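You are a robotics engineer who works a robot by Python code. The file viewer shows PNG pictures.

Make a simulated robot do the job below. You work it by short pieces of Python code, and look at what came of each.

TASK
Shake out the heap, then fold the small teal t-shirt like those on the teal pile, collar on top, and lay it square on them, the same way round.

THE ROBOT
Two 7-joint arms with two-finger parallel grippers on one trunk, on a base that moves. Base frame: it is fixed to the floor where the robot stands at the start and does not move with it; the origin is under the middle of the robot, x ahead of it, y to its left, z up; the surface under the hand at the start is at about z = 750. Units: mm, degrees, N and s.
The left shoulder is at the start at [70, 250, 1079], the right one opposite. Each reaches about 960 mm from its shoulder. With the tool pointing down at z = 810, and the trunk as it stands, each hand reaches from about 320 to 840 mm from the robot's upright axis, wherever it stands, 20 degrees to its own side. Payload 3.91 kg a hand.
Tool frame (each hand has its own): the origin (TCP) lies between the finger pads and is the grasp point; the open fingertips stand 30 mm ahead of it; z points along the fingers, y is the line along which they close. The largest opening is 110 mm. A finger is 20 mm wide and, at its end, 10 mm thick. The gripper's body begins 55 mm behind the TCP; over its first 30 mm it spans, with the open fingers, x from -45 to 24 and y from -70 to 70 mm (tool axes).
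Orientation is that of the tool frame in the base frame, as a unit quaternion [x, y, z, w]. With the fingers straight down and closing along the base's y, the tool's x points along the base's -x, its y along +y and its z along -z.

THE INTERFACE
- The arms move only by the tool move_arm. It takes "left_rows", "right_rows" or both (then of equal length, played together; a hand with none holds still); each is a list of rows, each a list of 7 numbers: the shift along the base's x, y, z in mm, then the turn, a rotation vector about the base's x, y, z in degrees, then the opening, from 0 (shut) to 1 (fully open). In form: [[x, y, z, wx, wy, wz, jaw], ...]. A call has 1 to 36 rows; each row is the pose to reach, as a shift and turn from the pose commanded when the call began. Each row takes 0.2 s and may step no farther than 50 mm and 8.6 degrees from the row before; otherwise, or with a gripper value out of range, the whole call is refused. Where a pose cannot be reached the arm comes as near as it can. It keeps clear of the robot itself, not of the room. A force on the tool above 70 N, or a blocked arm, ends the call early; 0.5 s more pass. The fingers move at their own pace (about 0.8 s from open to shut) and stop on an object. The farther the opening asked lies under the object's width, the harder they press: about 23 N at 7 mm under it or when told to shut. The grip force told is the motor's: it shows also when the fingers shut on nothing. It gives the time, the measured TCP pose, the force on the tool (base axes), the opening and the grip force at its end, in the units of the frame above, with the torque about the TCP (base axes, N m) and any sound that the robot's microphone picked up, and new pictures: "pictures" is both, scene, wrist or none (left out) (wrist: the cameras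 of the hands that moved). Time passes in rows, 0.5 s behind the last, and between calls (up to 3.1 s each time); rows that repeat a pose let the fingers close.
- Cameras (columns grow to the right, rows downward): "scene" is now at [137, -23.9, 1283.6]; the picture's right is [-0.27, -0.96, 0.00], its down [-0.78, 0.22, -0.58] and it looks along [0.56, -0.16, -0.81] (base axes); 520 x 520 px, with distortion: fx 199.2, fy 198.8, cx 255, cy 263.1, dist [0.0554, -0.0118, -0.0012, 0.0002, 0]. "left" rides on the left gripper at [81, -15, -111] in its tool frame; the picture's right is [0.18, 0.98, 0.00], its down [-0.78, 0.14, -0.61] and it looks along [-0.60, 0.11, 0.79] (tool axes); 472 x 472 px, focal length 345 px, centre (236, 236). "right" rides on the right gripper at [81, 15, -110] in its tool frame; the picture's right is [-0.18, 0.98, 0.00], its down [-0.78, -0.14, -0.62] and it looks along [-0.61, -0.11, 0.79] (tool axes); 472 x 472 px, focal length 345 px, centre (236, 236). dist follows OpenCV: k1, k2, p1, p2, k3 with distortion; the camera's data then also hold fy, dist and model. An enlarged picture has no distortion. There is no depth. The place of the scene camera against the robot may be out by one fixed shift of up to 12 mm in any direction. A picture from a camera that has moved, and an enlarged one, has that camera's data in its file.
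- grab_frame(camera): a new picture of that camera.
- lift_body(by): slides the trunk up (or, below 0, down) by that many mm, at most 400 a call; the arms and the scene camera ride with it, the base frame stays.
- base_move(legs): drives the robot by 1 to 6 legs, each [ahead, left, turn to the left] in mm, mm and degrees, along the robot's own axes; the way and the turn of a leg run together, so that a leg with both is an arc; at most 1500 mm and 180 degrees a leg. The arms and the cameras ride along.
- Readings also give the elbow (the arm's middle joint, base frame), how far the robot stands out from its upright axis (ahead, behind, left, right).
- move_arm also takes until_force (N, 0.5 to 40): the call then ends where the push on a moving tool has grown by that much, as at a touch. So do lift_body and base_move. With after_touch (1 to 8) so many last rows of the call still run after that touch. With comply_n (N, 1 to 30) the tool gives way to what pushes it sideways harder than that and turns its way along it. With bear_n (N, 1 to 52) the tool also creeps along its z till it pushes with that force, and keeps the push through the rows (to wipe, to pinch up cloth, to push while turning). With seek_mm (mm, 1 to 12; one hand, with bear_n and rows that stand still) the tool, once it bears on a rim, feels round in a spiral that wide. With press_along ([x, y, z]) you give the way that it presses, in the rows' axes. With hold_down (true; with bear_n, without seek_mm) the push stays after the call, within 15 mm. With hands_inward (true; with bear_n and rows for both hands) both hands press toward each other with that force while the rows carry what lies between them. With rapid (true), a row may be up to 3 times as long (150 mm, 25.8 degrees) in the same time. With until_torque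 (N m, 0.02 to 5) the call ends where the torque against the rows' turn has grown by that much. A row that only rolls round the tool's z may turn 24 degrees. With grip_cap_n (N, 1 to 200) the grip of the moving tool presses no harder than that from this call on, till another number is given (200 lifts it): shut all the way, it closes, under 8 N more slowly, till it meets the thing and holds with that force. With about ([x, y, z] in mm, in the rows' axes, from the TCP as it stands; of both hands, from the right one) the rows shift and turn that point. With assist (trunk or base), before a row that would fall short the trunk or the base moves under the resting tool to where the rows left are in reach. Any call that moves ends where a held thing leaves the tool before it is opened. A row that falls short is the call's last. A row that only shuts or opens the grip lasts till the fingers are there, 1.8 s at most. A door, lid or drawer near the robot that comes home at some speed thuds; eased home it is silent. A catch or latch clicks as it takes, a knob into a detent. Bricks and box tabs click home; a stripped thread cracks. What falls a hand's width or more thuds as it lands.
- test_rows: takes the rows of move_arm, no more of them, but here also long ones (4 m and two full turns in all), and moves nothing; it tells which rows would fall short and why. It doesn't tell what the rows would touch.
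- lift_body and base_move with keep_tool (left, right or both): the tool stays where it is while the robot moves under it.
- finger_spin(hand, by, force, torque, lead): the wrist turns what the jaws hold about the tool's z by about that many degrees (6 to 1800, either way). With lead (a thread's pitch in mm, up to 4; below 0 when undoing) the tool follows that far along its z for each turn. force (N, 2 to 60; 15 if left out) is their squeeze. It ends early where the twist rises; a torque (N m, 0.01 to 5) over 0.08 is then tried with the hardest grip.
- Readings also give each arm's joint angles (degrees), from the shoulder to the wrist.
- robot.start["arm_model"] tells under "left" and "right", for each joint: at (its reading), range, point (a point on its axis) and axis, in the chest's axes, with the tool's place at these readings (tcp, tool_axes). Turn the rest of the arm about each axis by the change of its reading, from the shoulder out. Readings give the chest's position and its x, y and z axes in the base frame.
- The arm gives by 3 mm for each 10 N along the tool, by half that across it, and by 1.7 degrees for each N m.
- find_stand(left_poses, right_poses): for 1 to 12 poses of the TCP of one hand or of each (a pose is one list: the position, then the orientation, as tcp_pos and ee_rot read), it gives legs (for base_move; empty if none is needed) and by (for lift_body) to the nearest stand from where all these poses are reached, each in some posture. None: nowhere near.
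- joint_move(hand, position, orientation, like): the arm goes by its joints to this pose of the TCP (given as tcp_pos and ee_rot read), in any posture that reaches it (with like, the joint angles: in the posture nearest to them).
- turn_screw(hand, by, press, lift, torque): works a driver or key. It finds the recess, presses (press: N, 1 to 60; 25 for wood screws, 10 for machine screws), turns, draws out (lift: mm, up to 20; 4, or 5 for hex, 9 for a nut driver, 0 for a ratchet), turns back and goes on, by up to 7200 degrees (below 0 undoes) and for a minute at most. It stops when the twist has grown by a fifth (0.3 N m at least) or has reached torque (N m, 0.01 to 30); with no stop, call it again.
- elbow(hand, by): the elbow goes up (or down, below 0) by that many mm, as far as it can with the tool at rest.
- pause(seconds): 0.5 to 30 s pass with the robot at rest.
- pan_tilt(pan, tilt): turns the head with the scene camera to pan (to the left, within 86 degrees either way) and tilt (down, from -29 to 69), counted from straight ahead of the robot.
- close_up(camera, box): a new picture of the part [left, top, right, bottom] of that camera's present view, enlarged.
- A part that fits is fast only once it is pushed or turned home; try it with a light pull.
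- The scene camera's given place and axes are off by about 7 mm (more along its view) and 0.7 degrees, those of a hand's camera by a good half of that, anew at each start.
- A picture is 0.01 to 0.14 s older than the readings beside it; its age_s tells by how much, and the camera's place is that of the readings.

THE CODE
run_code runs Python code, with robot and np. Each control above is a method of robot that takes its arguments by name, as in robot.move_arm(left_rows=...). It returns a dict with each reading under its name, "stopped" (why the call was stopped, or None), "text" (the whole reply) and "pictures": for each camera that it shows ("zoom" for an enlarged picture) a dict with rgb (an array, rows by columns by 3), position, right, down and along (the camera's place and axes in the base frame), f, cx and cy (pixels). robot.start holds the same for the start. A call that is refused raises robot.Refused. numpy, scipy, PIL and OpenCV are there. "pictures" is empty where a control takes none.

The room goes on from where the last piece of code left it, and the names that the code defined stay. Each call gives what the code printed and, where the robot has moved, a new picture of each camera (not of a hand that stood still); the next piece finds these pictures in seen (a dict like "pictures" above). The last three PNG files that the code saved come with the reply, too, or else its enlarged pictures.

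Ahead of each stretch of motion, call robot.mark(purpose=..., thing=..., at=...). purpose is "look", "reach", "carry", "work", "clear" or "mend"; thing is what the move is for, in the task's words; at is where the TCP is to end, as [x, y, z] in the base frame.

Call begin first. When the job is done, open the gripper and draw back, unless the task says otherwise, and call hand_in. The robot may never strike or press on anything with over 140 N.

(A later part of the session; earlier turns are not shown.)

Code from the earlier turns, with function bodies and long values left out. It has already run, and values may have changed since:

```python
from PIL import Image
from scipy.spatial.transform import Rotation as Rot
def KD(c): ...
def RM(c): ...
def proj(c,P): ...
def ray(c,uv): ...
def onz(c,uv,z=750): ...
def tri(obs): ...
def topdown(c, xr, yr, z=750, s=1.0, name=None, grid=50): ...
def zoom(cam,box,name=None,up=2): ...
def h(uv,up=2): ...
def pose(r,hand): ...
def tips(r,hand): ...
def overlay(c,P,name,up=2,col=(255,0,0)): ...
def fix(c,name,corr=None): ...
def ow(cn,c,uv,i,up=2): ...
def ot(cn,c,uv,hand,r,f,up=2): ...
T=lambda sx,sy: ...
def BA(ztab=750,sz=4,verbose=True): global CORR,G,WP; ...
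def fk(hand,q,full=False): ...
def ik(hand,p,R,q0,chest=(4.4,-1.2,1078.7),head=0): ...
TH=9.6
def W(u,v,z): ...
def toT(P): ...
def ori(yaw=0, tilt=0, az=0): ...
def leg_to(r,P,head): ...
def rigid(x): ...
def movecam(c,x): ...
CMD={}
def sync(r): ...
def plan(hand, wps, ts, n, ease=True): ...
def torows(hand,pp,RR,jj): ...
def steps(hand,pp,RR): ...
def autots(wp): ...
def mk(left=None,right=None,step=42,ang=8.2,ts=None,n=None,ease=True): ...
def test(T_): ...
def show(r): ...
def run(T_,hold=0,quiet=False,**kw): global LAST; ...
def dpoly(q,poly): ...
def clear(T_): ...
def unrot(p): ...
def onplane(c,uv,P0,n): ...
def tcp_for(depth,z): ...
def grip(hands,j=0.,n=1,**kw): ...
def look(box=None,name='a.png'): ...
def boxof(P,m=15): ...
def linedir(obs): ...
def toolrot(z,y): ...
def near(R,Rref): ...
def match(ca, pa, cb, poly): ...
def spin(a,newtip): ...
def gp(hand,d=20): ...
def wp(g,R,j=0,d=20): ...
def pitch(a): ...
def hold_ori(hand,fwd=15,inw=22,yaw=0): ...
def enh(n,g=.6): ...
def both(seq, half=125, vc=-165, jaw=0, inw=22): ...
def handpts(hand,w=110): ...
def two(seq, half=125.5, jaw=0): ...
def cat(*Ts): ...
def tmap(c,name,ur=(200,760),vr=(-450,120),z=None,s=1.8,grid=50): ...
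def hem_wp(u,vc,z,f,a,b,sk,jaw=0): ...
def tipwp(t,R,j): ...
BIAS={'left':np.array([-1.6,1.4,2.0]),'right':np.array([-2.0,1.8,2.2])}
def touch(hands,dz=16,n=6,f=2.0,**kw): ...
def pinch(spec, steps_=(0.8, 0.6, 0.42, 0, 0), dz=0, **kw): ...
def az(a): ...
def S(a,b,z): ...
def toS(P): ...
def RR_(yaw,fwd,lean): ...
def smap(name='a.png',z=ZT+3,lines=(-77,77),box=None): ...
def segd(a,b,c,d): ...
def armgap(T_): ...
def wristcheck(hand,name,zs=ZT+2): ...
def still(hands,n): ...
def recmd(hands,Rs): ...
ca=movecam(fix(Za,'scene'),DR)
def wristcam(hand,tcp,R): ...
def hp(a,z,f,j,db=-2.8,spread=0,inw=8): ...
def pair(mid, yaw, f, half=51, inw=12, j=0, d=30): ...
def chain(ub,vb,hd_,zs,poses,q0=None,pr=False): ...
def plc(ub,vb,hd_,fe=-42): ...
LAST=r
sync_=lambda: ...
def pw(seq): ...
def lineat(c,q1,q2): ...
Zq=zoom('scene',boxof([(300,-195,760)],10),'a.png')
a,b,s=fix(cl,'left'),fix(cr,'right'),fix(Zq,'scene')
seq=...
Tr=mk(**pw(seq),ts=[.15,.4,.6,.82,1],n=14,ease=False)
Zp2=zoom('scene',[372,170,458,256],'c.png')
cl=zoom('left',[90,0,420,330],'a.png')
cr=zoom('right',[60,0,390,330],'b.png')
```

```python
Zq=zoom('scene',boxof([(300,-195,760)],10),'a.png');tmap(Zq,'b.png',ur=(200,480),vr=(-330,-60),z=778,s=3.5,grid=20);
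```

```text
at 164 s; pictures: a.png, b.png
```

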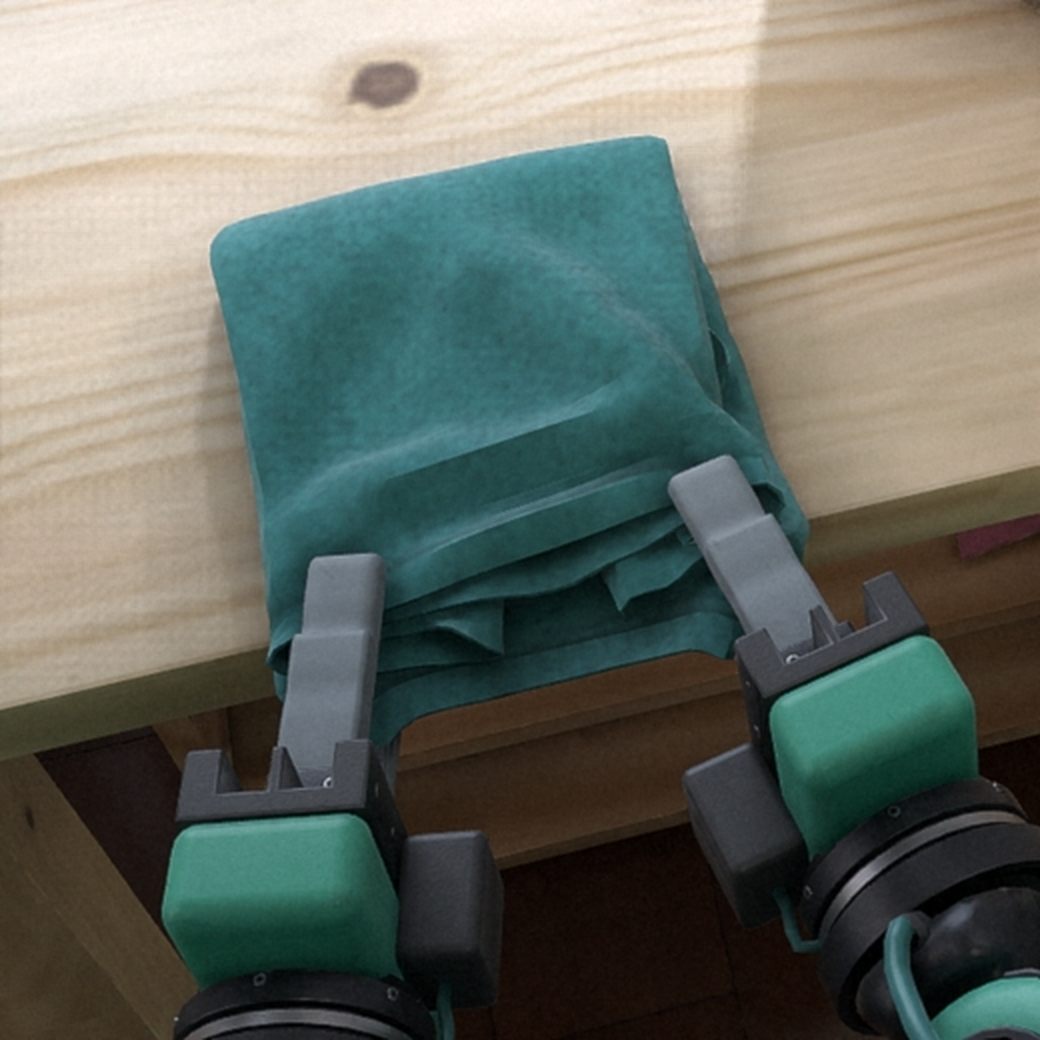

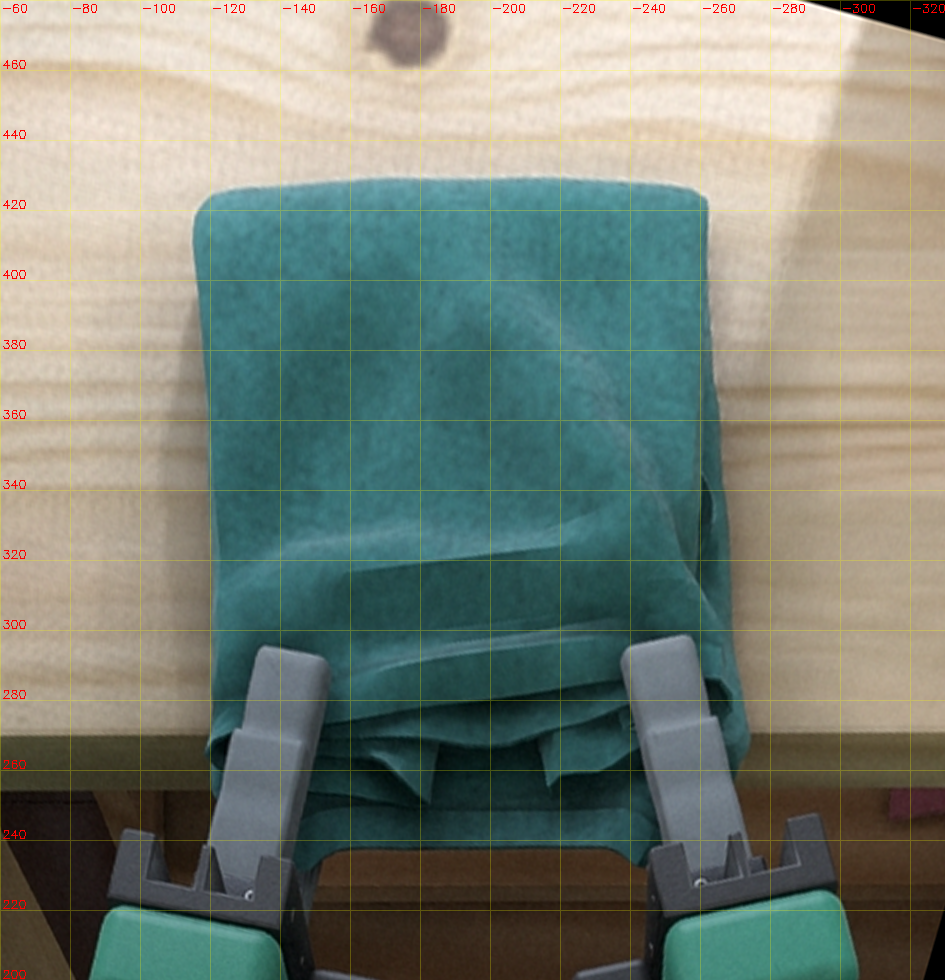

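```python
Tr=mk(**pw([([285,-194,771],1,84,50,12,0)]),n=1);r=run(Tr,hold=2)
cp=fix(Zp2,'scene')
for n,a_,b_ in[('low far',(65,475),(141,440)),('low near',(522,772),(402,716)),('up far',(106,410),(168,390)),('up near',(595,706),(458,667)),('collar far',(585,298),(638,341)),('collar near',(890,435),(833,478)),('sh near',(988,520),(872,556)),('low sh near',(940,605),(831,620))]:
    p,res=tri([(ca,h(a_)),(cp,h(b_))]);print(n,toT(p),np.round(res,1))
def plc2(fe=-45):
    return [pair([428,-990,1000],-90,0,50),pair([428,-990,950],-90,-5,50),pair([428,-1060,890],-90,-25,50),pair([428,-1115,815],-90,fe,50)]
q0={'left':np.array([76,56,-74,131,95,-89,-39.]),'right':np.array([87,11,-88,122,80,-84,43.])}
for a_ in[(-30,-880,-42,1300),(-30,-950,-35,1300),(-60,-950,-30,1300),(0,-900,-45,1300),(0,-930,-35,1300),(0,-930,-35,1350),(-30,-1000,-25,1300)]:
    print(a_,chain(*a_,plc2(),q0=q0))
```

```text
left T [ 255.2 -138.6  774.3] err [-1.4  0.9  2.2] 0.4 F [0.3, -0.4, 0.2] w 7.2 18.9 q [53.0, 27.0, -117.0, 109.0, -45.0, -88.0, 25.0]
right T [ 257.4 -250.5  773.7] err [-1.7  1.7  1.8] 0.2 F [-2.6, -2.8, 1.0] w 7.5 20.8 q [56.0, 28.0, -120.0, 109.0, -45.0, -87.0, 28.0]
t 165.1 stopped None ["left joints allow a turn about the tool's z of: [220.0, -240.0]", "right joints allow a turn about the tool's z of: [270.0, -220.0]"]
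low far [ 507.98 -993.16  765.74] [0.4 0.4]
low near [ 354.66 -991.08  763.38] [0. 0.]
up far [ 510.91 -995.37  786.45] [0.2 0.2]
up near [  356.58 -1002.86   781.68] [0.2 0.2]
collar far [  485.96 -1183.57   789.02] [0.4 0.4]
collar near [  396.05 -1186.69   792.29] [0.5 0.5]
sh near [  356.86 -1165.66   793.35] [0.3 0.3]
low sh near [  346.93 -1155.43   774.  ] [0.8 0.8]
(-30, -880, -42, 1300) (np.float64(0.0), 4, 169, -1404)
(-30, -950, -35, 1300) (np.float64(0.0), 4, 169, -1469)
(-60, -950, -30, 1300) (np.float64(0.0), 4, 169, -1472)
(0, -900, -45, 1300) (np.float64(0.0), 6, 169, -1419)
(0, -930, -35, 1300) (np.float64(0.0), 4, 169, -1468)
(0, -930, -35, 1350) (np.float64(0.0), 8, 169, -1451)
(-30, -1000, -25, 1300) (np.float64(0.0), 3, 169, -1535)
at 165 s; pictures: scene, right, left
```

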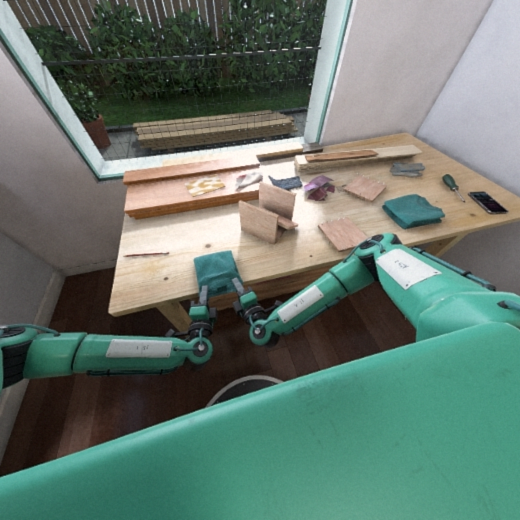

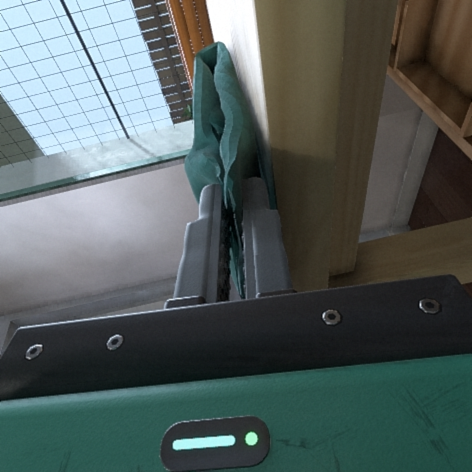

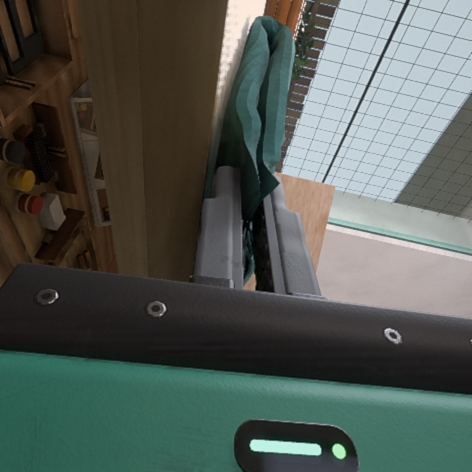

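```python
seq=[([290,-194,792],1,73,50,12,0),([305,-194,842],1,50,50,12,0),([312,-190,895],0,25,50,12,0),([290,-160,935],-10,8,50,12,0),([225,-85,945],-32,0,50,12,0),([160,-10,945],-54,0,50,12,0)]
Tr=mk(**pw(seq),step=30,ang=7.5);test(Tr);clear(Tr)
```

```text
26 rows: every row is in reach
left stand clearance 282 body lowest z 714 boards 417
right stand clearance 191 body lowest z 714 boards 416
hand to hand 49
at 165 s; pictures: scene
```

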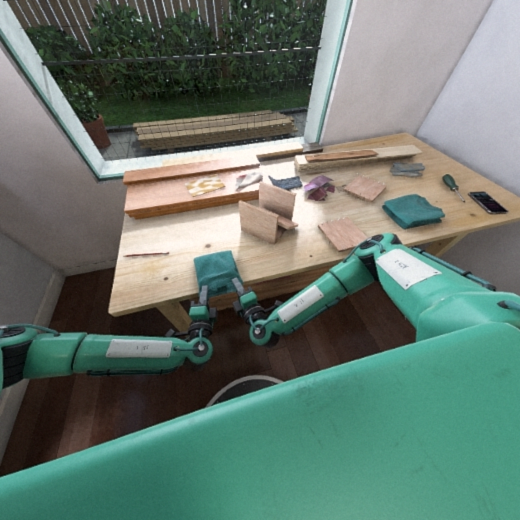

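```python
robot.mark(purpose='carry',thing='folded t-shirt to the teal pile',at=W(383,-1140,835).tolist())
r=run(Tr)
Zq=zoom('scene',boxof([(160,-10,880)],45),'a.png')
```

```text
left T [205.3  23.3 975. ] err [-2.1  1.3  2.7] 0.2 F [-0.3, 0.0, -0.4] w 7.2 18.9 q [86.0, 56.0, -89.0, 123.0, 98.0, -87.0, -77.0]
right T [115.2 -43.4 974.7] err [-1.6  1.2  2.6] 0.2 F [0.0, 0.0, -0.3] w 7.2 20.6 q [86.0, -2.0, -91.0, 115.0, 74.0, -90.0, 81.0]
t 171.5 stopped None ["left joints allow a turn about the tool's z of: [90.0, -250.0]", "right joints allow a turn about the tool's z of: [100.0, -250.0]"]
at 172 s; pictures: scene, right, left, a.png
```

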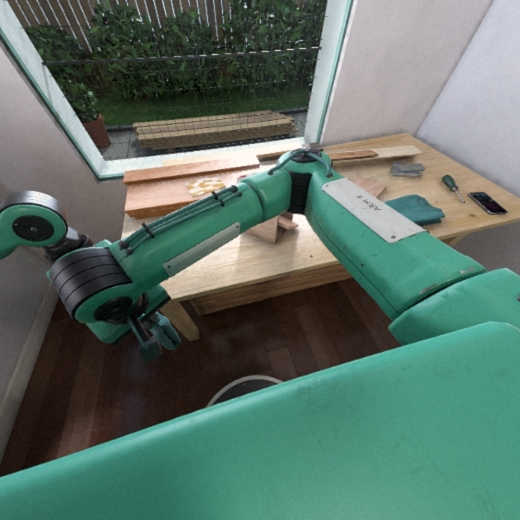

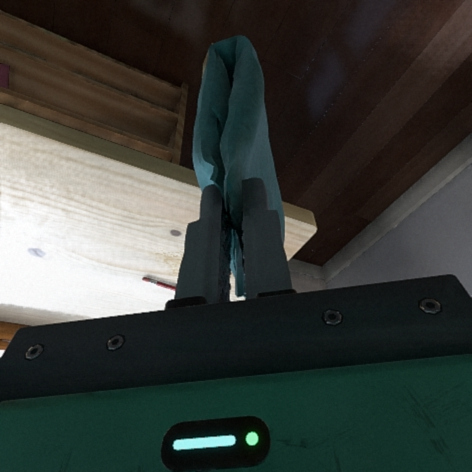

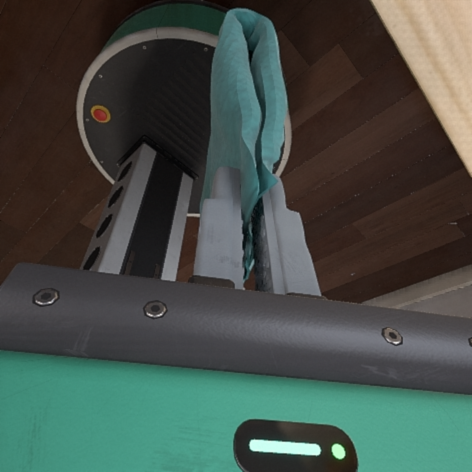

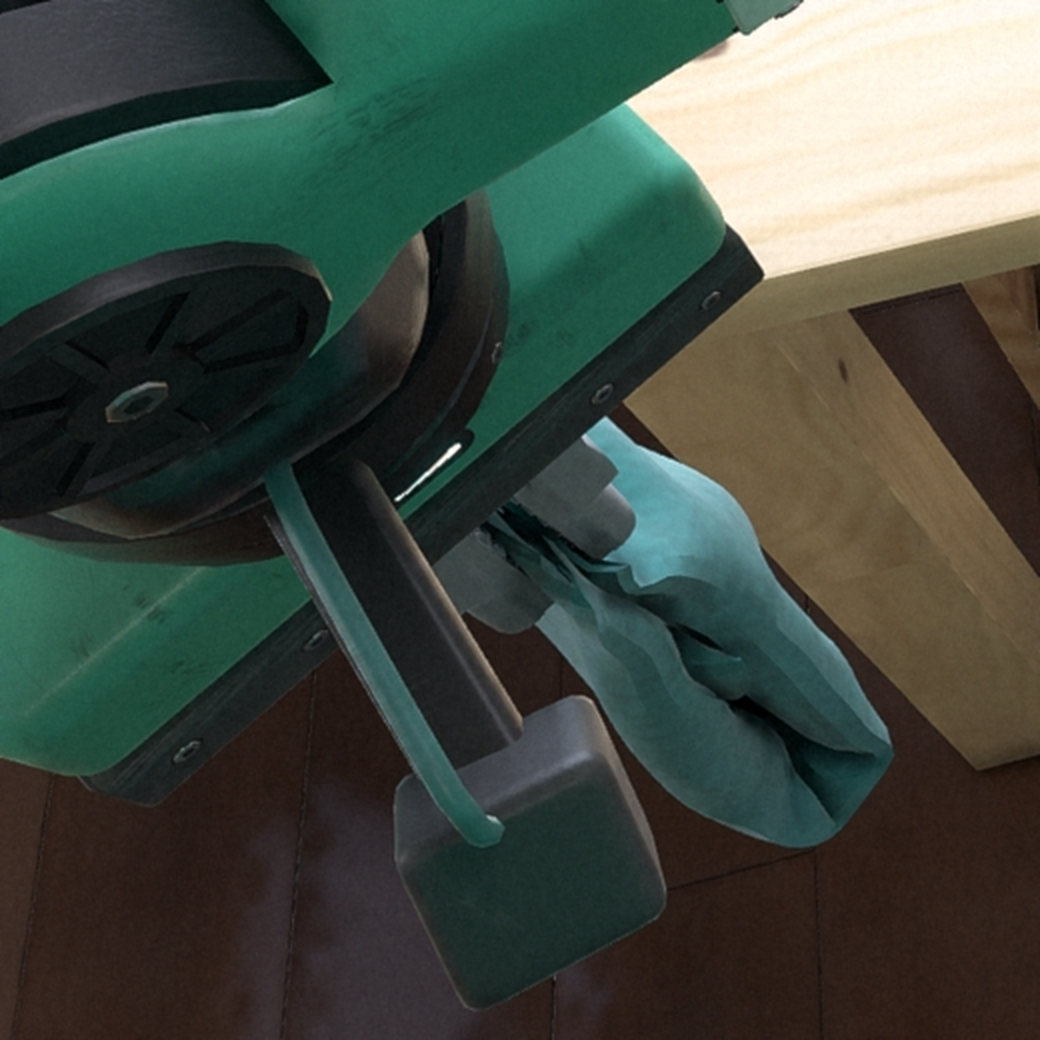

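```python
def ride(r0,r1):
    x0,y0,h0=r0['robot x, y, heading'];x1,y1,h1=r1['robot x, y, heading'];Rz=Rot.from_euler('z',h1-h0,degrees=True)
    for hd in CMD:
        b=Rz.apply(W(*BIAS[hd]));BIAS[hd]=toT(b);CMD[hd]=(pose(r1,hd)[0]-b,Rz*CMD[hd][1])
r0=LAST;r=robot.lift_body(by=170);print(r['stopped'])
r=robot.base_move(legs=[leg_to(r,W(0,-930,0),TH-35)]);ride(r0,r);LAST=r;show(r);print(r['robot x, y, heading'],r['chest position'],gp('left',30),gp('right',30))
PB=[(340,-970,780),(530,-970,780),(340,-1200,780),(530,-1200,780)]
Zp3=zoom('scene',boxof(PB,8),'a.png')
cl=robot.grab_frame(camera='left')['pictures']['left'];cr=robot.grab_frame(camera='right')['pictures']['right']
Image.fromarray(np.hstack([cl['rgb'],cr['rgb']])).resize((1888,944),Image.LANCZOS).save('b.png')
```

```text
None
left T [ 487.8 -988.2 1144.5] err [-0.8  1.9  2. ] 0.1 F [-0.5, 0.1, -0.5] w 7.2 18.6 q [86.0, 56.0, -89.0, 124.0, 98.0, -87.0, -77.0]
right T [ 375.  -990.2 1144.9] err [-1.   2.5  2.2] 0.2 F [0.0, -0.3, -0.4] w 7.0 20.2 q [86.0, -2.0, -91.0, 115.0, 74.0, -89.0, 82.0]
t 179.9 stopped None []
[154.3, -900.3, -25.4] [159.0, -899.2, 1355.3] [ 482.11 -990.38 1113.16] [ 381.86 -992.71 1113.36]
at 182 s; pictures: scene, right, left, a.png, b.png
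```

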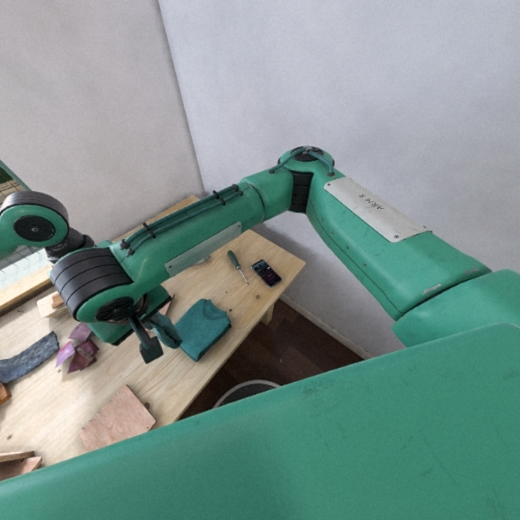

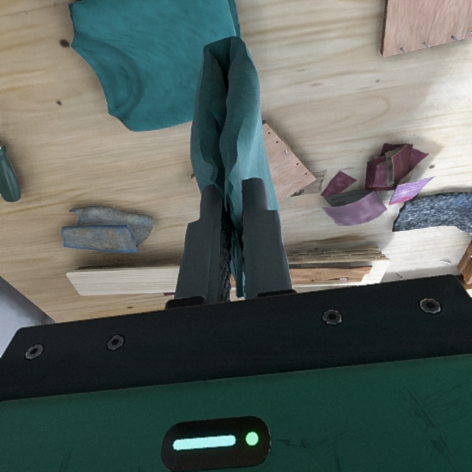

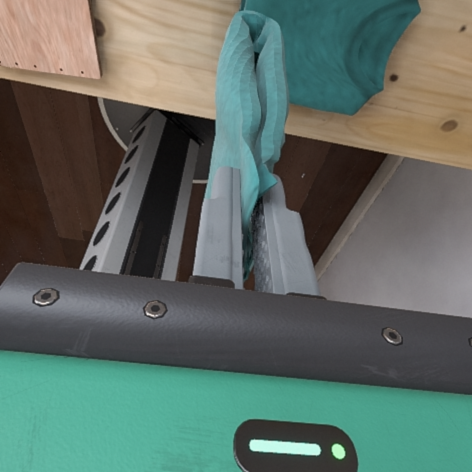

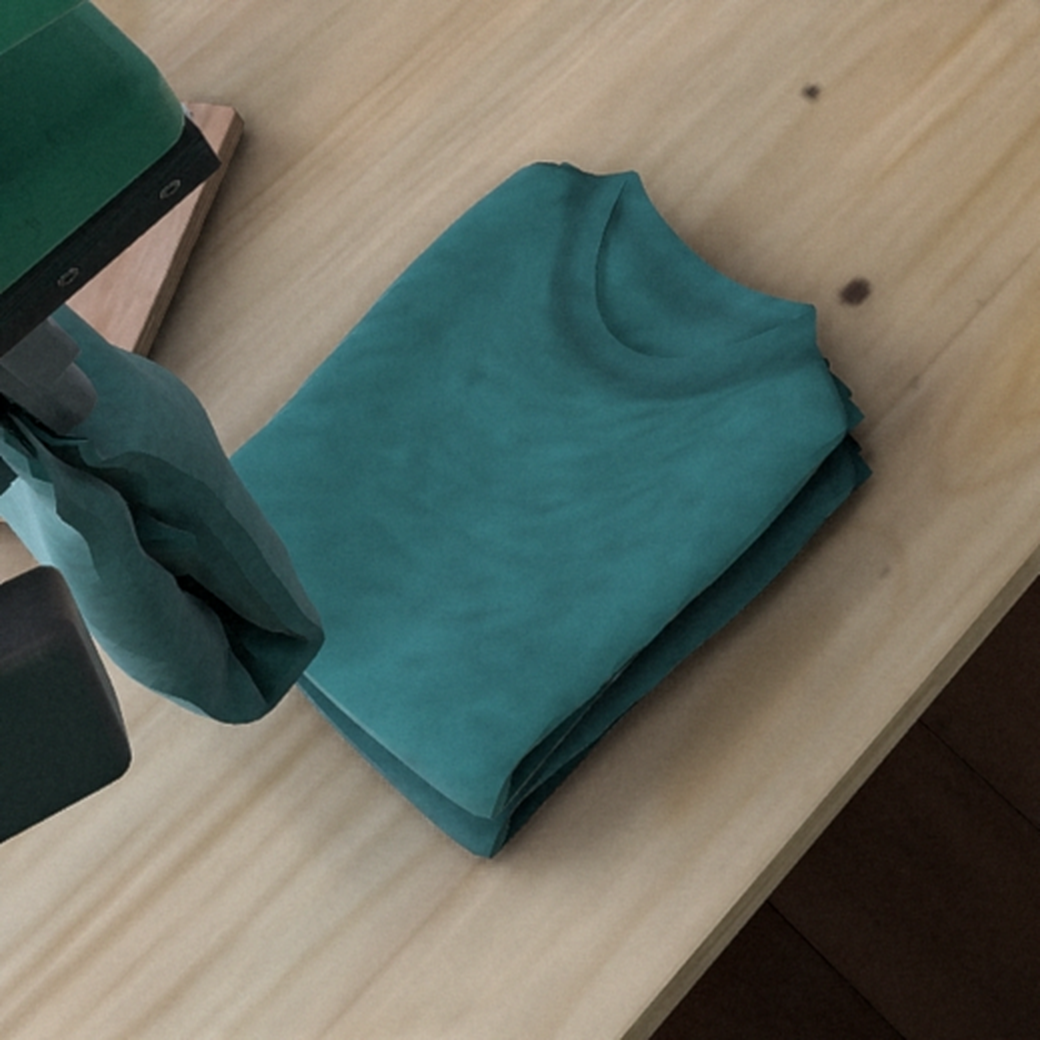

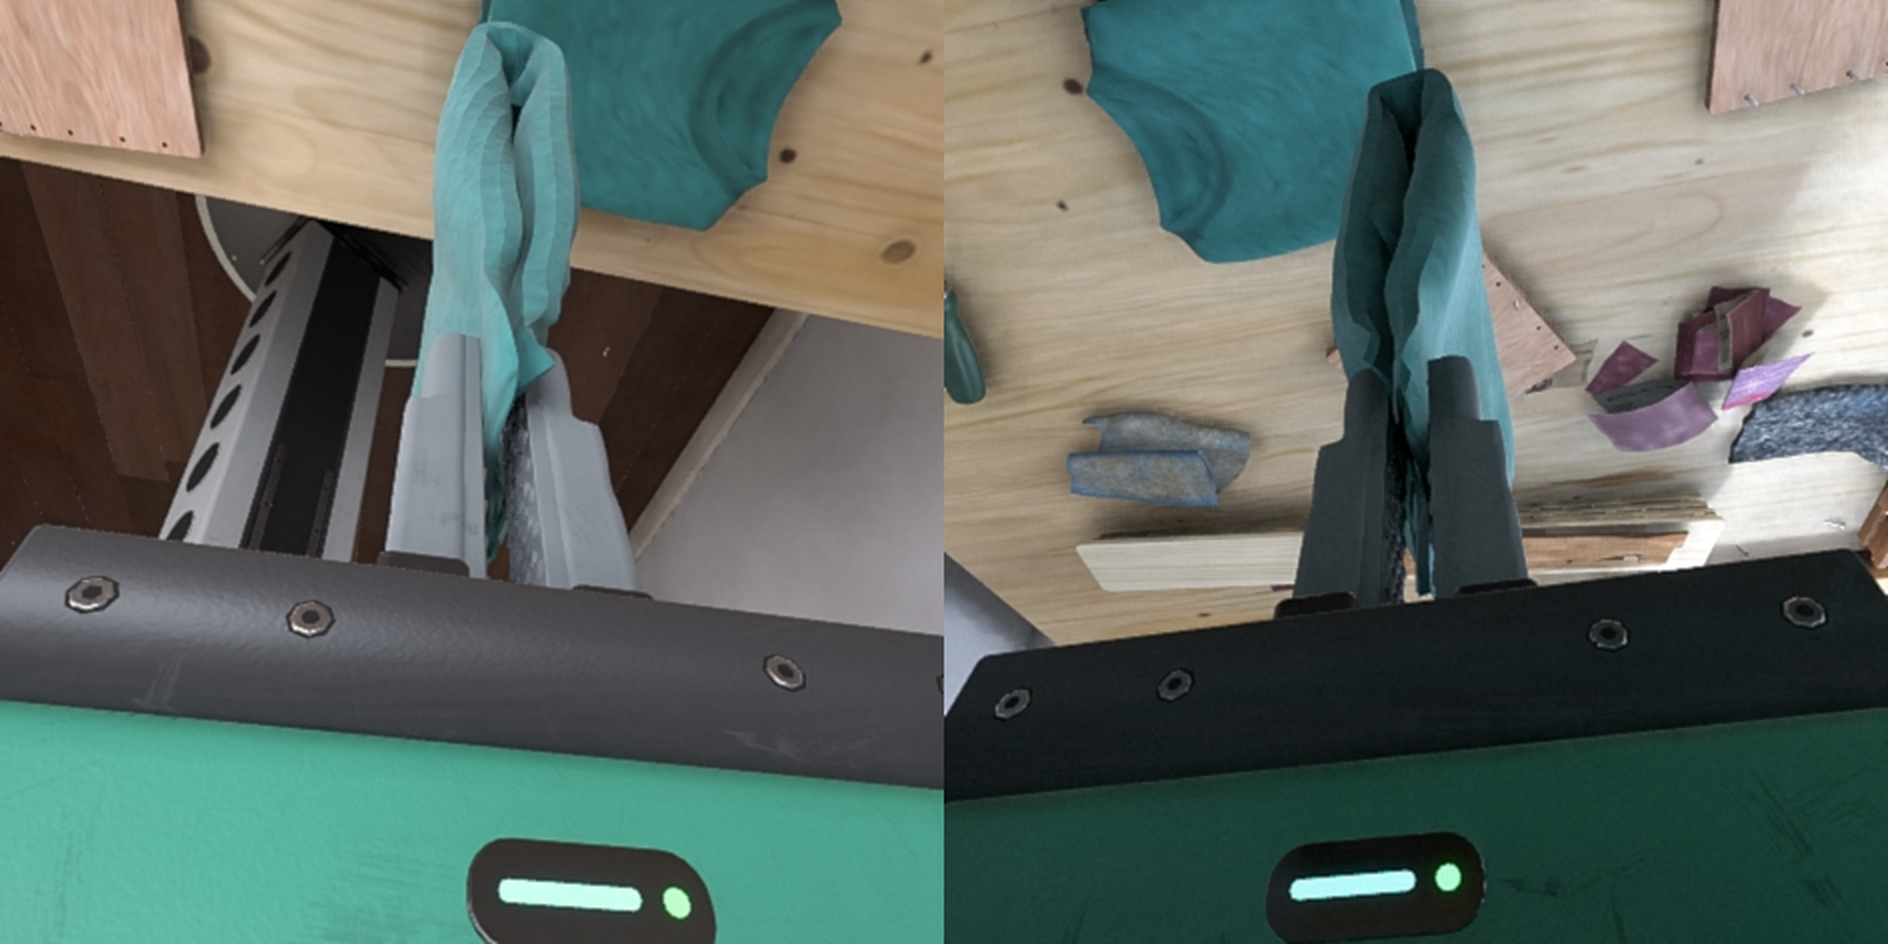

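```python
S=robot.grab_frame(camera='scene')['pictures']['scene']
cl=robot.grab_frame(camera='left')['pictures']['left']
cr=robot.grab_frame(camera='right')['pictures']['right']
def up2(c,name=None):
    im=Image.fromarray(c['rgb']).resize((c['rgb'].shape[1]*2,c['rgb'].shape[0]*2),Image.LANCZOS)
    if name: im.save(name)
    return im
up2(S,'s.png')
Image.fromarray(np.hstack([np.array(up2(cl)),np.array(up2(cr))])).save('lr.png')
up2(Zp3,'zp3.png')
Zs=fix(Zp3,'scene');L=fix(cl,'left');R_=fix(cr,'right')
obs={'collar far':[(Zs,h((636,171))),(L,h((841,22))),(R_,h((217,225)))],
'collar near':[(Zs,h((813,305))),(L,h((766,181))),(R_,h((144,92)))],
'near sh':[(Zs,h((847,428))),(L,h((706,230))),(R_,h((138,12)))],
'far sh':[(Zs,h((535,163))),(R_,h((265,262)))],
'knot':[(Zs,h((855,292))),(L,h((788,156))),(R_,h((129,87)))],
'sknot':[(Zs,h((811,92))),(L,h((925,57))),(R_,h((118,206)))]}
for k,o in obs.items():
    p,res=tri(o); print(k,toT(p).round(1),np.round(res,1))
```

```text
collar far [  494.6 -1183.5   779. ] [4.2 1.5 3.6]
collar near [  402.7 -1187.2   783.7] [4.3 1.6 3.6]
near sh [  361.8 -1164.5   786.2] [2.  2.  1.6]
far sh [  549.7 -1172.4   741.2] [1. 1.]
knot [  408.1 -1209.7   749.5] [3.6 1.6 2.9]
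sknot [  481.9 -1259.9   749.1] [3.8 2.  3. ]
at 182 s; pictures: s.png, lr.png, zp3.png
```

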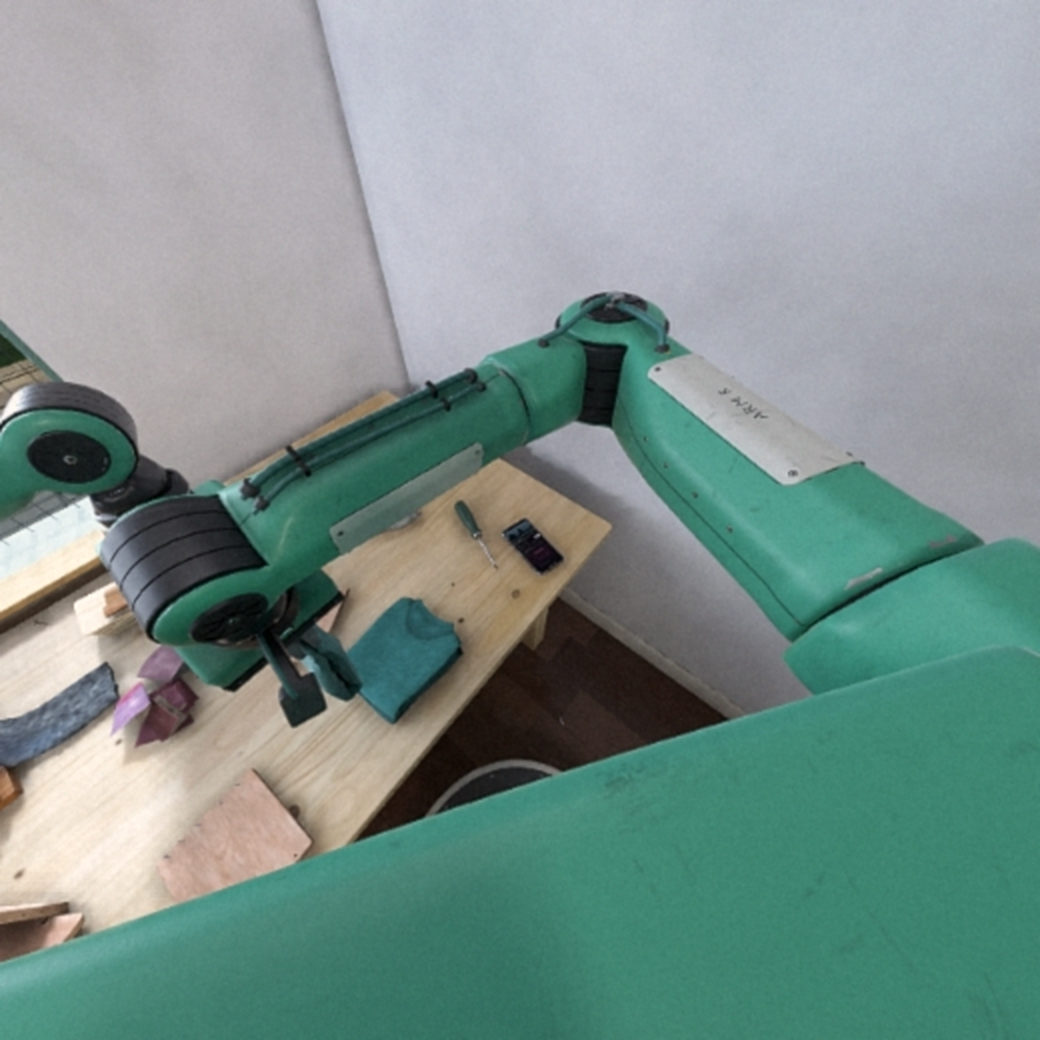

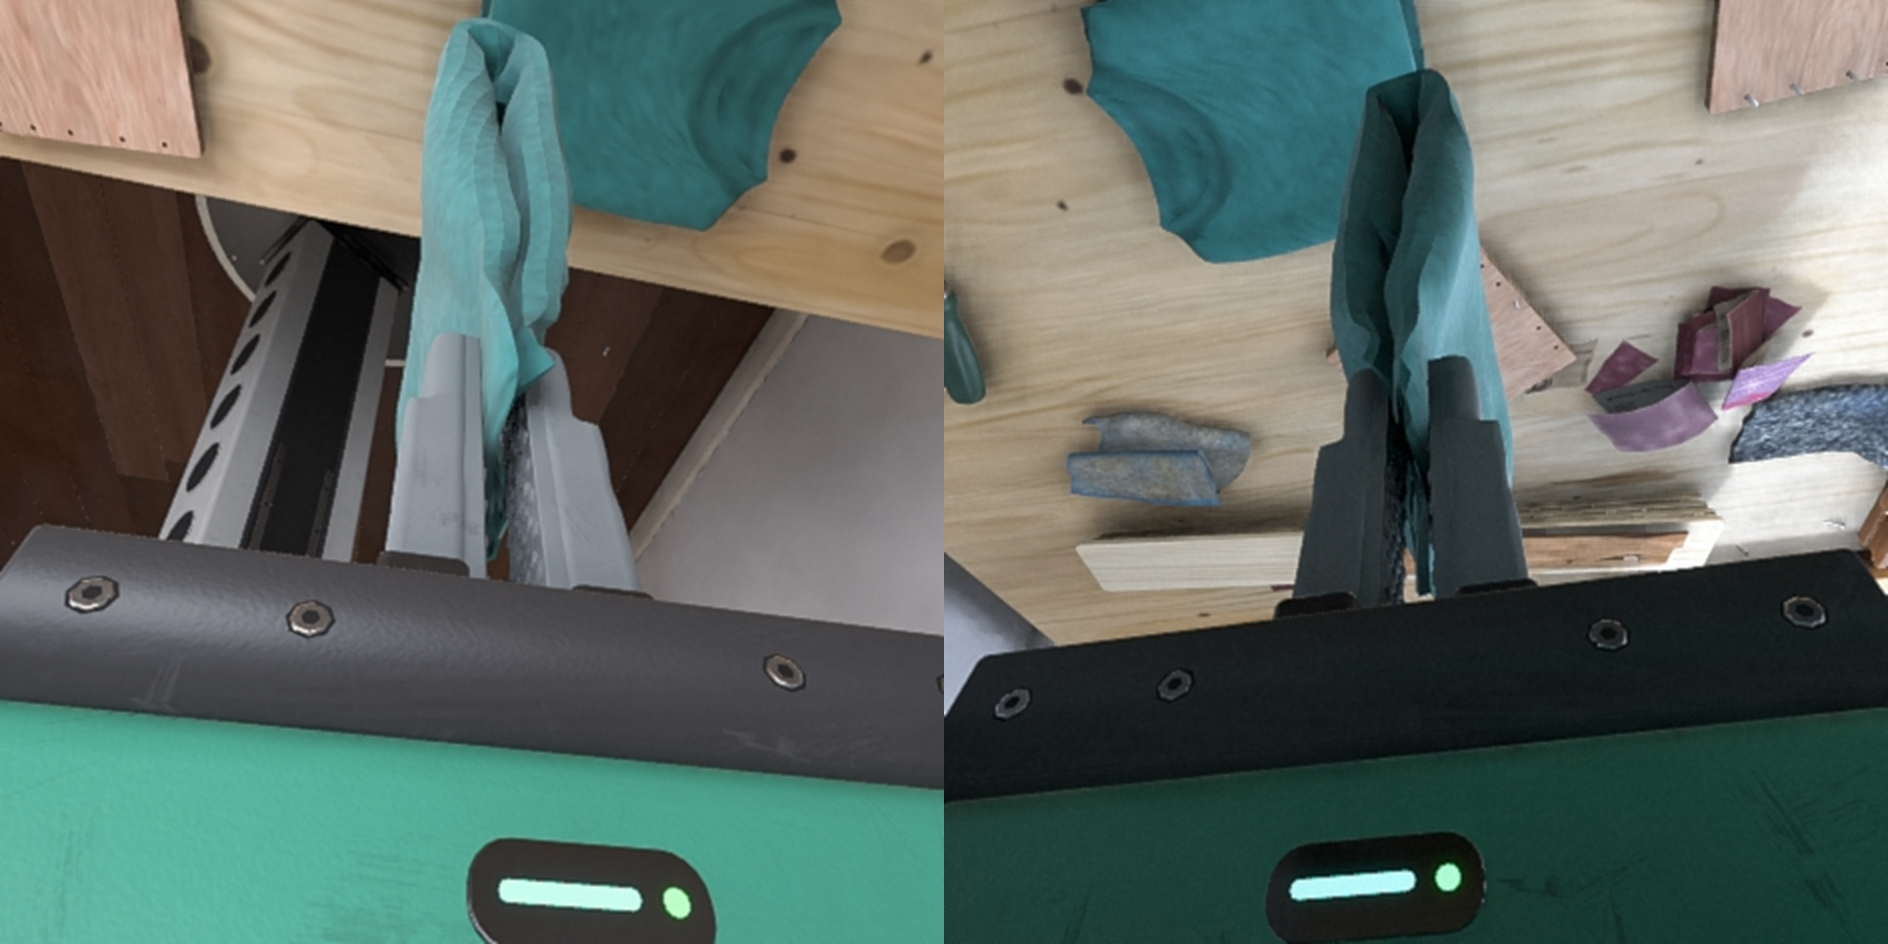

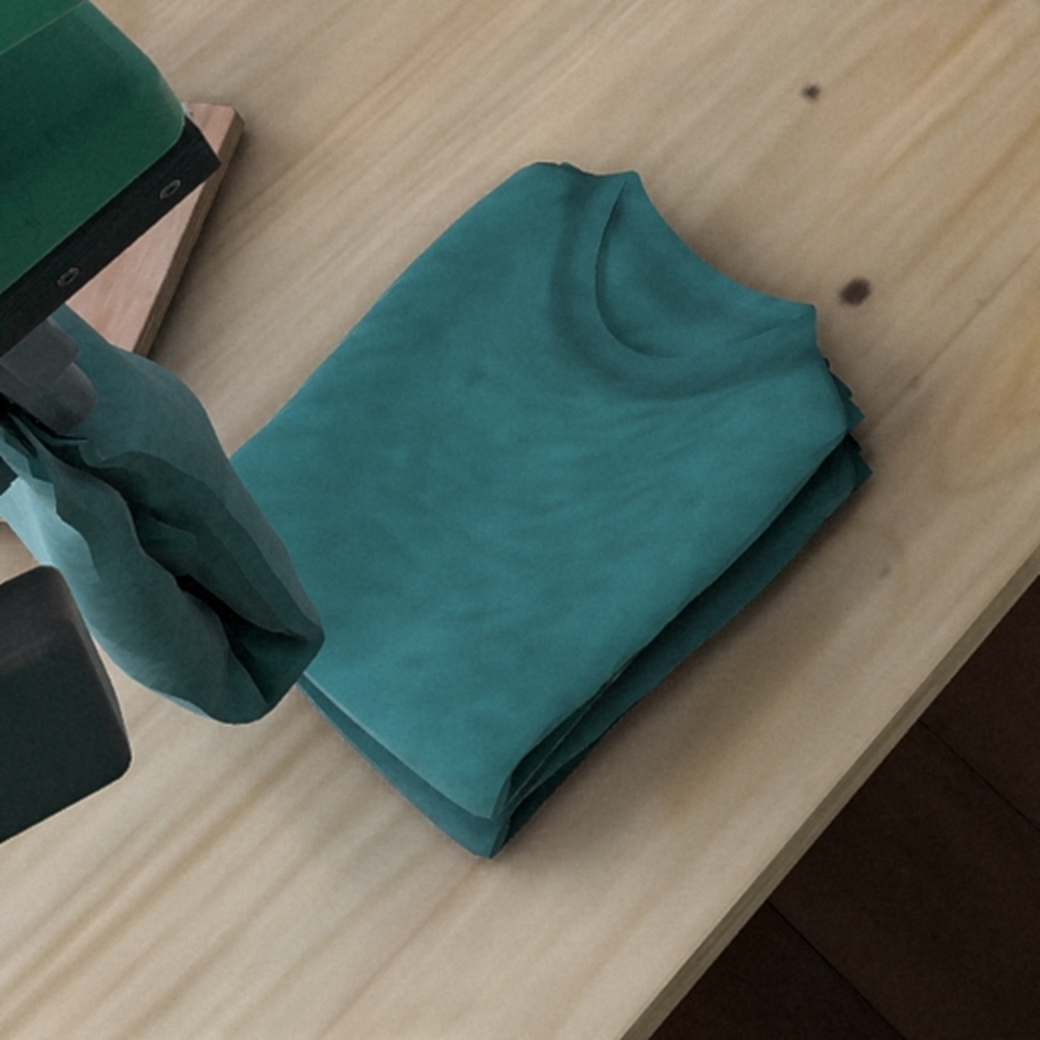

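```python
for k,o in obs.items():
    oo=[x for x in o if x[0] is not Zs]
    if len(oo)==2:
        p,res=tri(oo); print(k,'LR',toT(p).round(1),np.round(res,1),' scene at that z',toT(onz(Zs,o[0][1],p[2])[0]).round(1))
for nm,uv in [('top near fold',(492,818)),('top near fold upper',(513,775)),('lower near fold',(490,858)),('fold edge pt top',(303,675)),('fold edge low',(298,688)),('far edge a',(232,458)),('far edge b',(380,298)),('far edge c',(470,210)),('far sh',(535,163)),('near sh',(847,428)),('near edge a',(720,580)),('near edge b',(600,680)),('low near sh',(871,472))]:
    print(nm,[toT(onz(Zs,h(uv),z)[0]).round(0)[:2].tolist() for z in (755,770,780,790)])
for nm,uv in [('far edge',(1210,262)),('far edge',(1270,258)),('far edge',(1330,242)),('fold edge',(1420,60)),('fold edge',(1410,5)),('fold edge in',(1402,5))]:
    print('R',nm,[toT(onz(R_,h((uv[0]-944,uv[1])),z)[0]).round(0)[:2].tolist() for z in (755,770,780,790)])
for nm,uv in [('near edge',(706,230)),('near edge',(640,222)),('near edge',(578,208)),('fold edge',(483,8)),('fold edge in',(493,8))]:
    print('L',nm,[toT(onz(L,h(uv),z)[0]).round(0)[:2].tolist() for z in (755,770,780,790)])
zl=zoom('left',(170,0,330,160),'zl.png'); zr=zoom('right',(150,0,310,160),'zr.png')
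```

```text
collar far LR [  494.  -1179.8   781.9] [1.3 1.3]  scene at that z [  494.  -1187.1   781.9]
collar near LR [  402.7 -1183.5   786.6] [1.3 1.3]  scene at that z [  402.4 -1191.    786.6]
near sh LR [  362.7 -1162.3   789.3] [1. 1.]  scene at that z [  360.  -1165.7   789.3]
knot LR [  408.3 -1206.    753.2] [0.8 0.8]  scene at that z [  406.9 -1212.5   753.2]
sknot LR [  481.5 -1255.2   753.5] [0.5 0.5]  scene at that z [  480.2 -1262.5   753.5]
top near fold [[370.0, -1003.0], [365.0, -1003.0], [361.0, -1003.0], [358.0, -1003.0]]
top near fold upper [[374.0, -1016.0], [369.0, -1016.0], [366.0, -1016.0], [362.0, -1016.0]]
lower near fold [[361.0, -994.0], [356.0, -995.0], [353.0, -995.0], [349.0, -995.0]]
fold edge pt top [[454.0, -991.0], [448.0, -991.0], [443.0, -992.0], [439.0, -992.0]]
fold edge low [[452.0, -987.0], [446.0, -988.0], [441.0, -988.0], [437.0, -988.0]]
far edge a [[535.0, -1021.0], [527.0, -1021.0], [522.0, -1021.0], [516.0, -1021.0]]
far edge b [[543.0, -1095.0], [535.0, -1093.0], [529.0, -1092.0], [524.0, -1091.0]]
far edge c [[545.0, -1140.0], [537.0, -1138.0], [531.0, -1136.0], [525.0, -1135.0]]
far sh [[541.0, -1170.0], [533.0, -1167.0], [527.0, -1165.0], [522.0, -1163.0]]
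near sh [[372.0, -1172.0], [367.0, -1169.0], [363.0, -1167.0], [360.0, -1166.0]]
near edge a [[368.0, -1105.0], [363.0, -1103.0], [359.0, -1102.0], [356.0, -1101.0]]
near edge b [[375.0, -1055.0], [370.0, -1054.0], [366.0, -1054.0], [363.0, -1053.0]]
low near sh [[354.0, -1166.0], [349.0, -1163.0], [346.0, -1162.0], [343.0, -1160.0]]
R far edge [[543.0, -1166.0], [535.0, -1160.0], [529.0, -1157.0], [523.0, -1153.0]]
R far edge [[548.0, -1119.0], [539.0, -1115.0], [533.0, -1112.0], [528.0, -1109.0]]
R far edge [[543.0, -1070.0], [534.0, -1067.0], [528.0, -1065.0], [523.0, -1063.0]]
R fold edge [[429.0, -983.0], [424.0, -983.0], [421.0, -982.0], [417.0, -982.0]]
R fold edge [[398.0, -984.0], [394.0, -984.0], [392.0, -984.0], [389.0, -984.0]]
R fold edge in [[398.0, -989.0], [394.0, -989.0], [391.0, -988.0], [388.0, -988.0]]
L near edge [[346.0, -1176.0], [353.0, -1170.0], [358.0, -1165.0], [363.0, -1161.0]]
L near edge [[341.0, -1126.0], [349.0, -1121.0], [354.0, -1117.0], [359.0, -1114.0]]
L near edge [[342.0, -1077.0], [350.0, -1074.0], [355.0, -1072.0], [360.0, -1069.0]]
L fold edge [[452.0, -983.0], [457.0, -982.0], [459.0, -982.0], [462.0, -982.0]]
L fold edge in [[454.0, -989.0], [458.0, -988.0], [460.0, -988.0], [463.0, -987.0]]
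at 182 s; pictures: zl.png, zr.png
```

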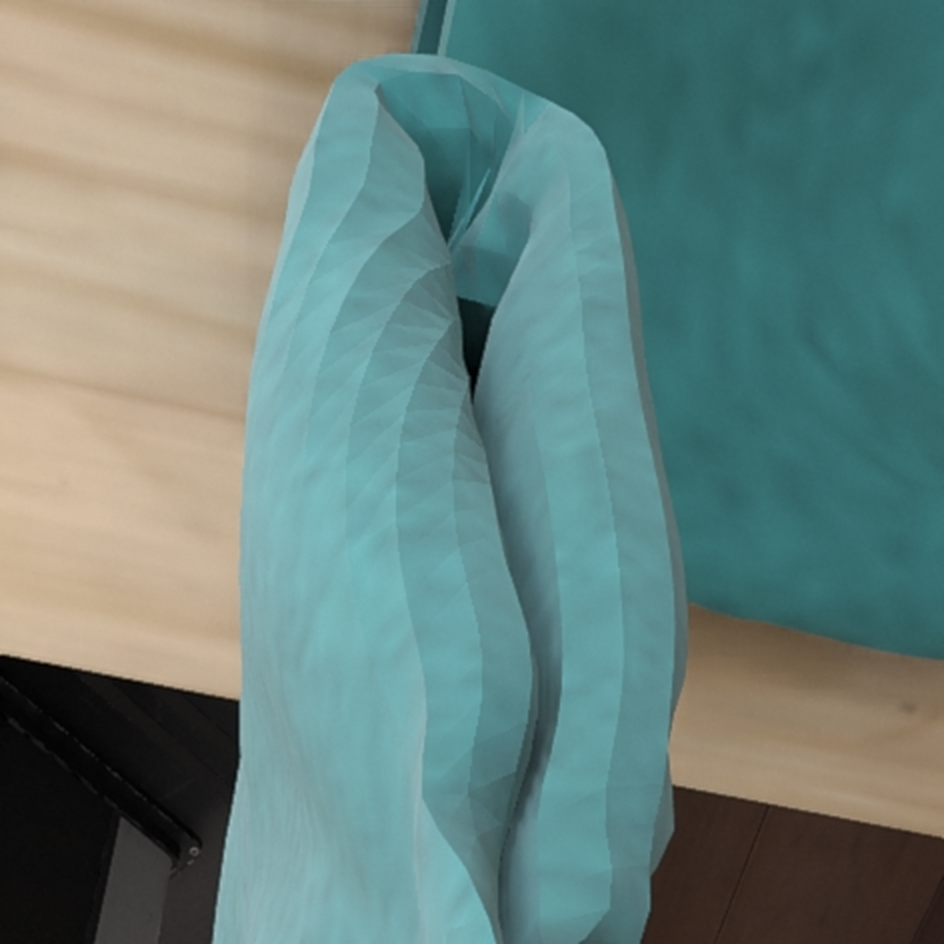

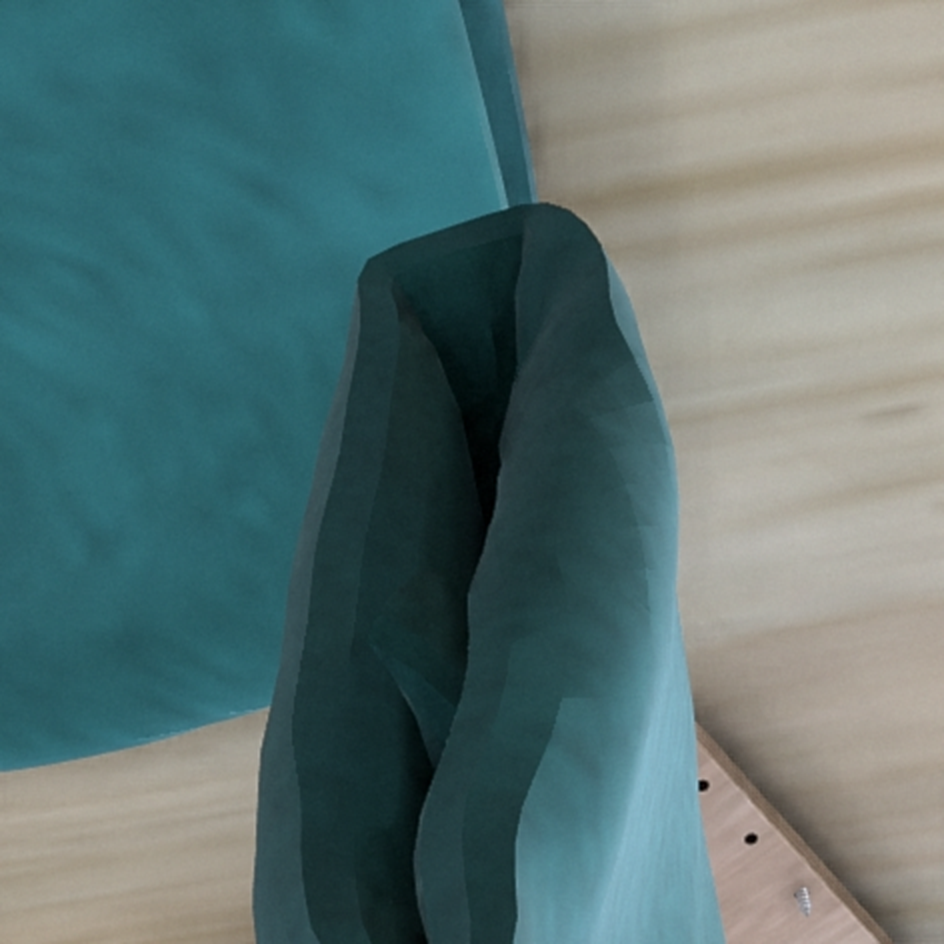

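```python
ZL=fix(zl,'left');ZR=fix(zr,'right')
for nm,a,b in [('back corner',(323,636),(366,262)),('front corner',(265,712),(530,205))]:
    p,res=tri([(Zs,h(a)),(ZR,h(b))]);print(nm,toT(p).round(1),np.round(res,1))
for nm,uv in [('front',(345,68)),('mid',(440,55)),('back',(580,115))]:
    print('L',nm,[toT(onz(ZL,h(uv),z)[0]).round(0).tolist() for z in (960,970,980)])
for nm,uv in [('back',(366,262)),('front',(545,203))]:
    print('R',nm,[toT(onz(ZR,h(uv),z)[0]).round(0).tolist() for z in (960,970,980)])
for hd in ('left','right'):
    p,Rr=pose(LAST,hd); print(hd,'tip',toT(p+Rr.apply([0,0,30])).round(1), 'z axis',toT(Rr.apply([0,0,1])).round(3),'y',toT(Rr.apply([0,1,0])).round(3))
for hd in ('left','right'):
    print(hd,[j['range'] for j in robot.start['arm_model'][hd]['joints']] if 'joints' in robot.start['arm_model'][hd] else robot.start['arm_model'][hd])
```

```text
back corner [  380.6 -1005.4   926.5] [2.2 2.2]
front corner [ 377.9 -982.2  923.9] [2.8 2.8]
L front [[503.0, -968.0, 960.0], [507.0, -968.0, 970.0], [510.0, -968.0, 980.0]]
L mid [[507.0, -979.0, 960.0], [510.0, -979.0, 970.0], [513.0, -978.0, 980.0]]
L back [[504.0, -997.0, 960.0], [507.0, -996.0, 970.0], [510.0, -995.0, 980.0]]
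R back [[367.0, -1001.0, 960.0], [363.0, -1000.0, 970.0], [360.0, -1000.0, 980.0]]
R front [[364.0, -978.0, 960.0], [360.0, -978.0, 970.0], [357.0, -978.0, 980.0]]
left tip [ 481.6 -988.3 1115.2] z axis [-0.21 -0.   -0.98] y [ 0.02 -1.   -0.  ]
right tip [ 381.2 -990.1 1115.5] z axis [ 0.21  0.   -0.98] y [-0.02  1.   -0.  ]
left {'at': [116.4, 20.49, -98.76, 75.16, 113.51, -96.98, 54.0], 'range': [[-66.0, 170.0], [-23.0, 147.0], [-147.0, 147.0], [2.0, 144.0], [-164.0, 164.0], [-115.0, 115.0], [-172.0, 172.0]], 'point': [[65.7, 175.5, 0.4], [65.7, 251.1, 0.4], [166.1, 293.1, 50.7], [408.2, 372.7, 168.6], [491.0, 288.9, 191.6], [636.7, 86.3, 223.4], [637.1, 86.2, 168.4]], 'axis': [[0.0, -1.0, 0.001], [-0.4482, 0.0009, 0.8939], [-0.8374, -0.3504, -0.4196], [0.3954, 0.1417, -0.9075], [-0.5793, 0.8052, -0.1266], [-0.8113, -0.5845, -0.0052], [-0.0072, 0.0011, 1.0]], 'slides': [False, False, False, False, False, False, False], 'tcp': [638.1, 86.1, 33.4], 'tool_axes': [[-1.0, 0.004, -0.0072], [0.004, 1.0, -0.0011], [0.0072, -0.0011, -1.0]]}
right {'at': [133.94, 54.4, -115.25, 99.28, 115.37, -97.3, 40.91], 'range': [[-66.0, 170.0], [-23.0, 147.0], [-147.0, 147.0], [2.0, 144.0], [-164.0, 164.0], [-115.0, 115.0], [-172.0, 172.0]], 'point': [[65.7, -173.3, 0.8], [65.7, -248.9, 0.8], [115.8, -346.5, 49.6], [249.2, -563.5, 167.5], [348.5, -500.8, 192.5], [536.3, -337.0, 227.1], [537.1, -337.1, 172.1]], 'axis': [[0.0, -1.0, 0.001], [0.6967, -0.0007, -0.7173], [0.4176, -0.8127, 0.4064], [-0.3814, 0.2492, 0.8902], [0.7466, 0.6509, 0.1376], [0.656, -0.7547, 0.011], [0.0152, -0.0013, -0.9999]], 'slides': [False, False, False, False, False, False, False], 'tcp': [539.2, -337.3, 37.1], 'tool_axes': [[-0.9999, -0.0016, -0.0152], [-0.0016, 1.0, -0.0014], [0.0152, -0.0013, -0.9999]]}
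at 182 s; pictures: none, as the robot has not moved
```

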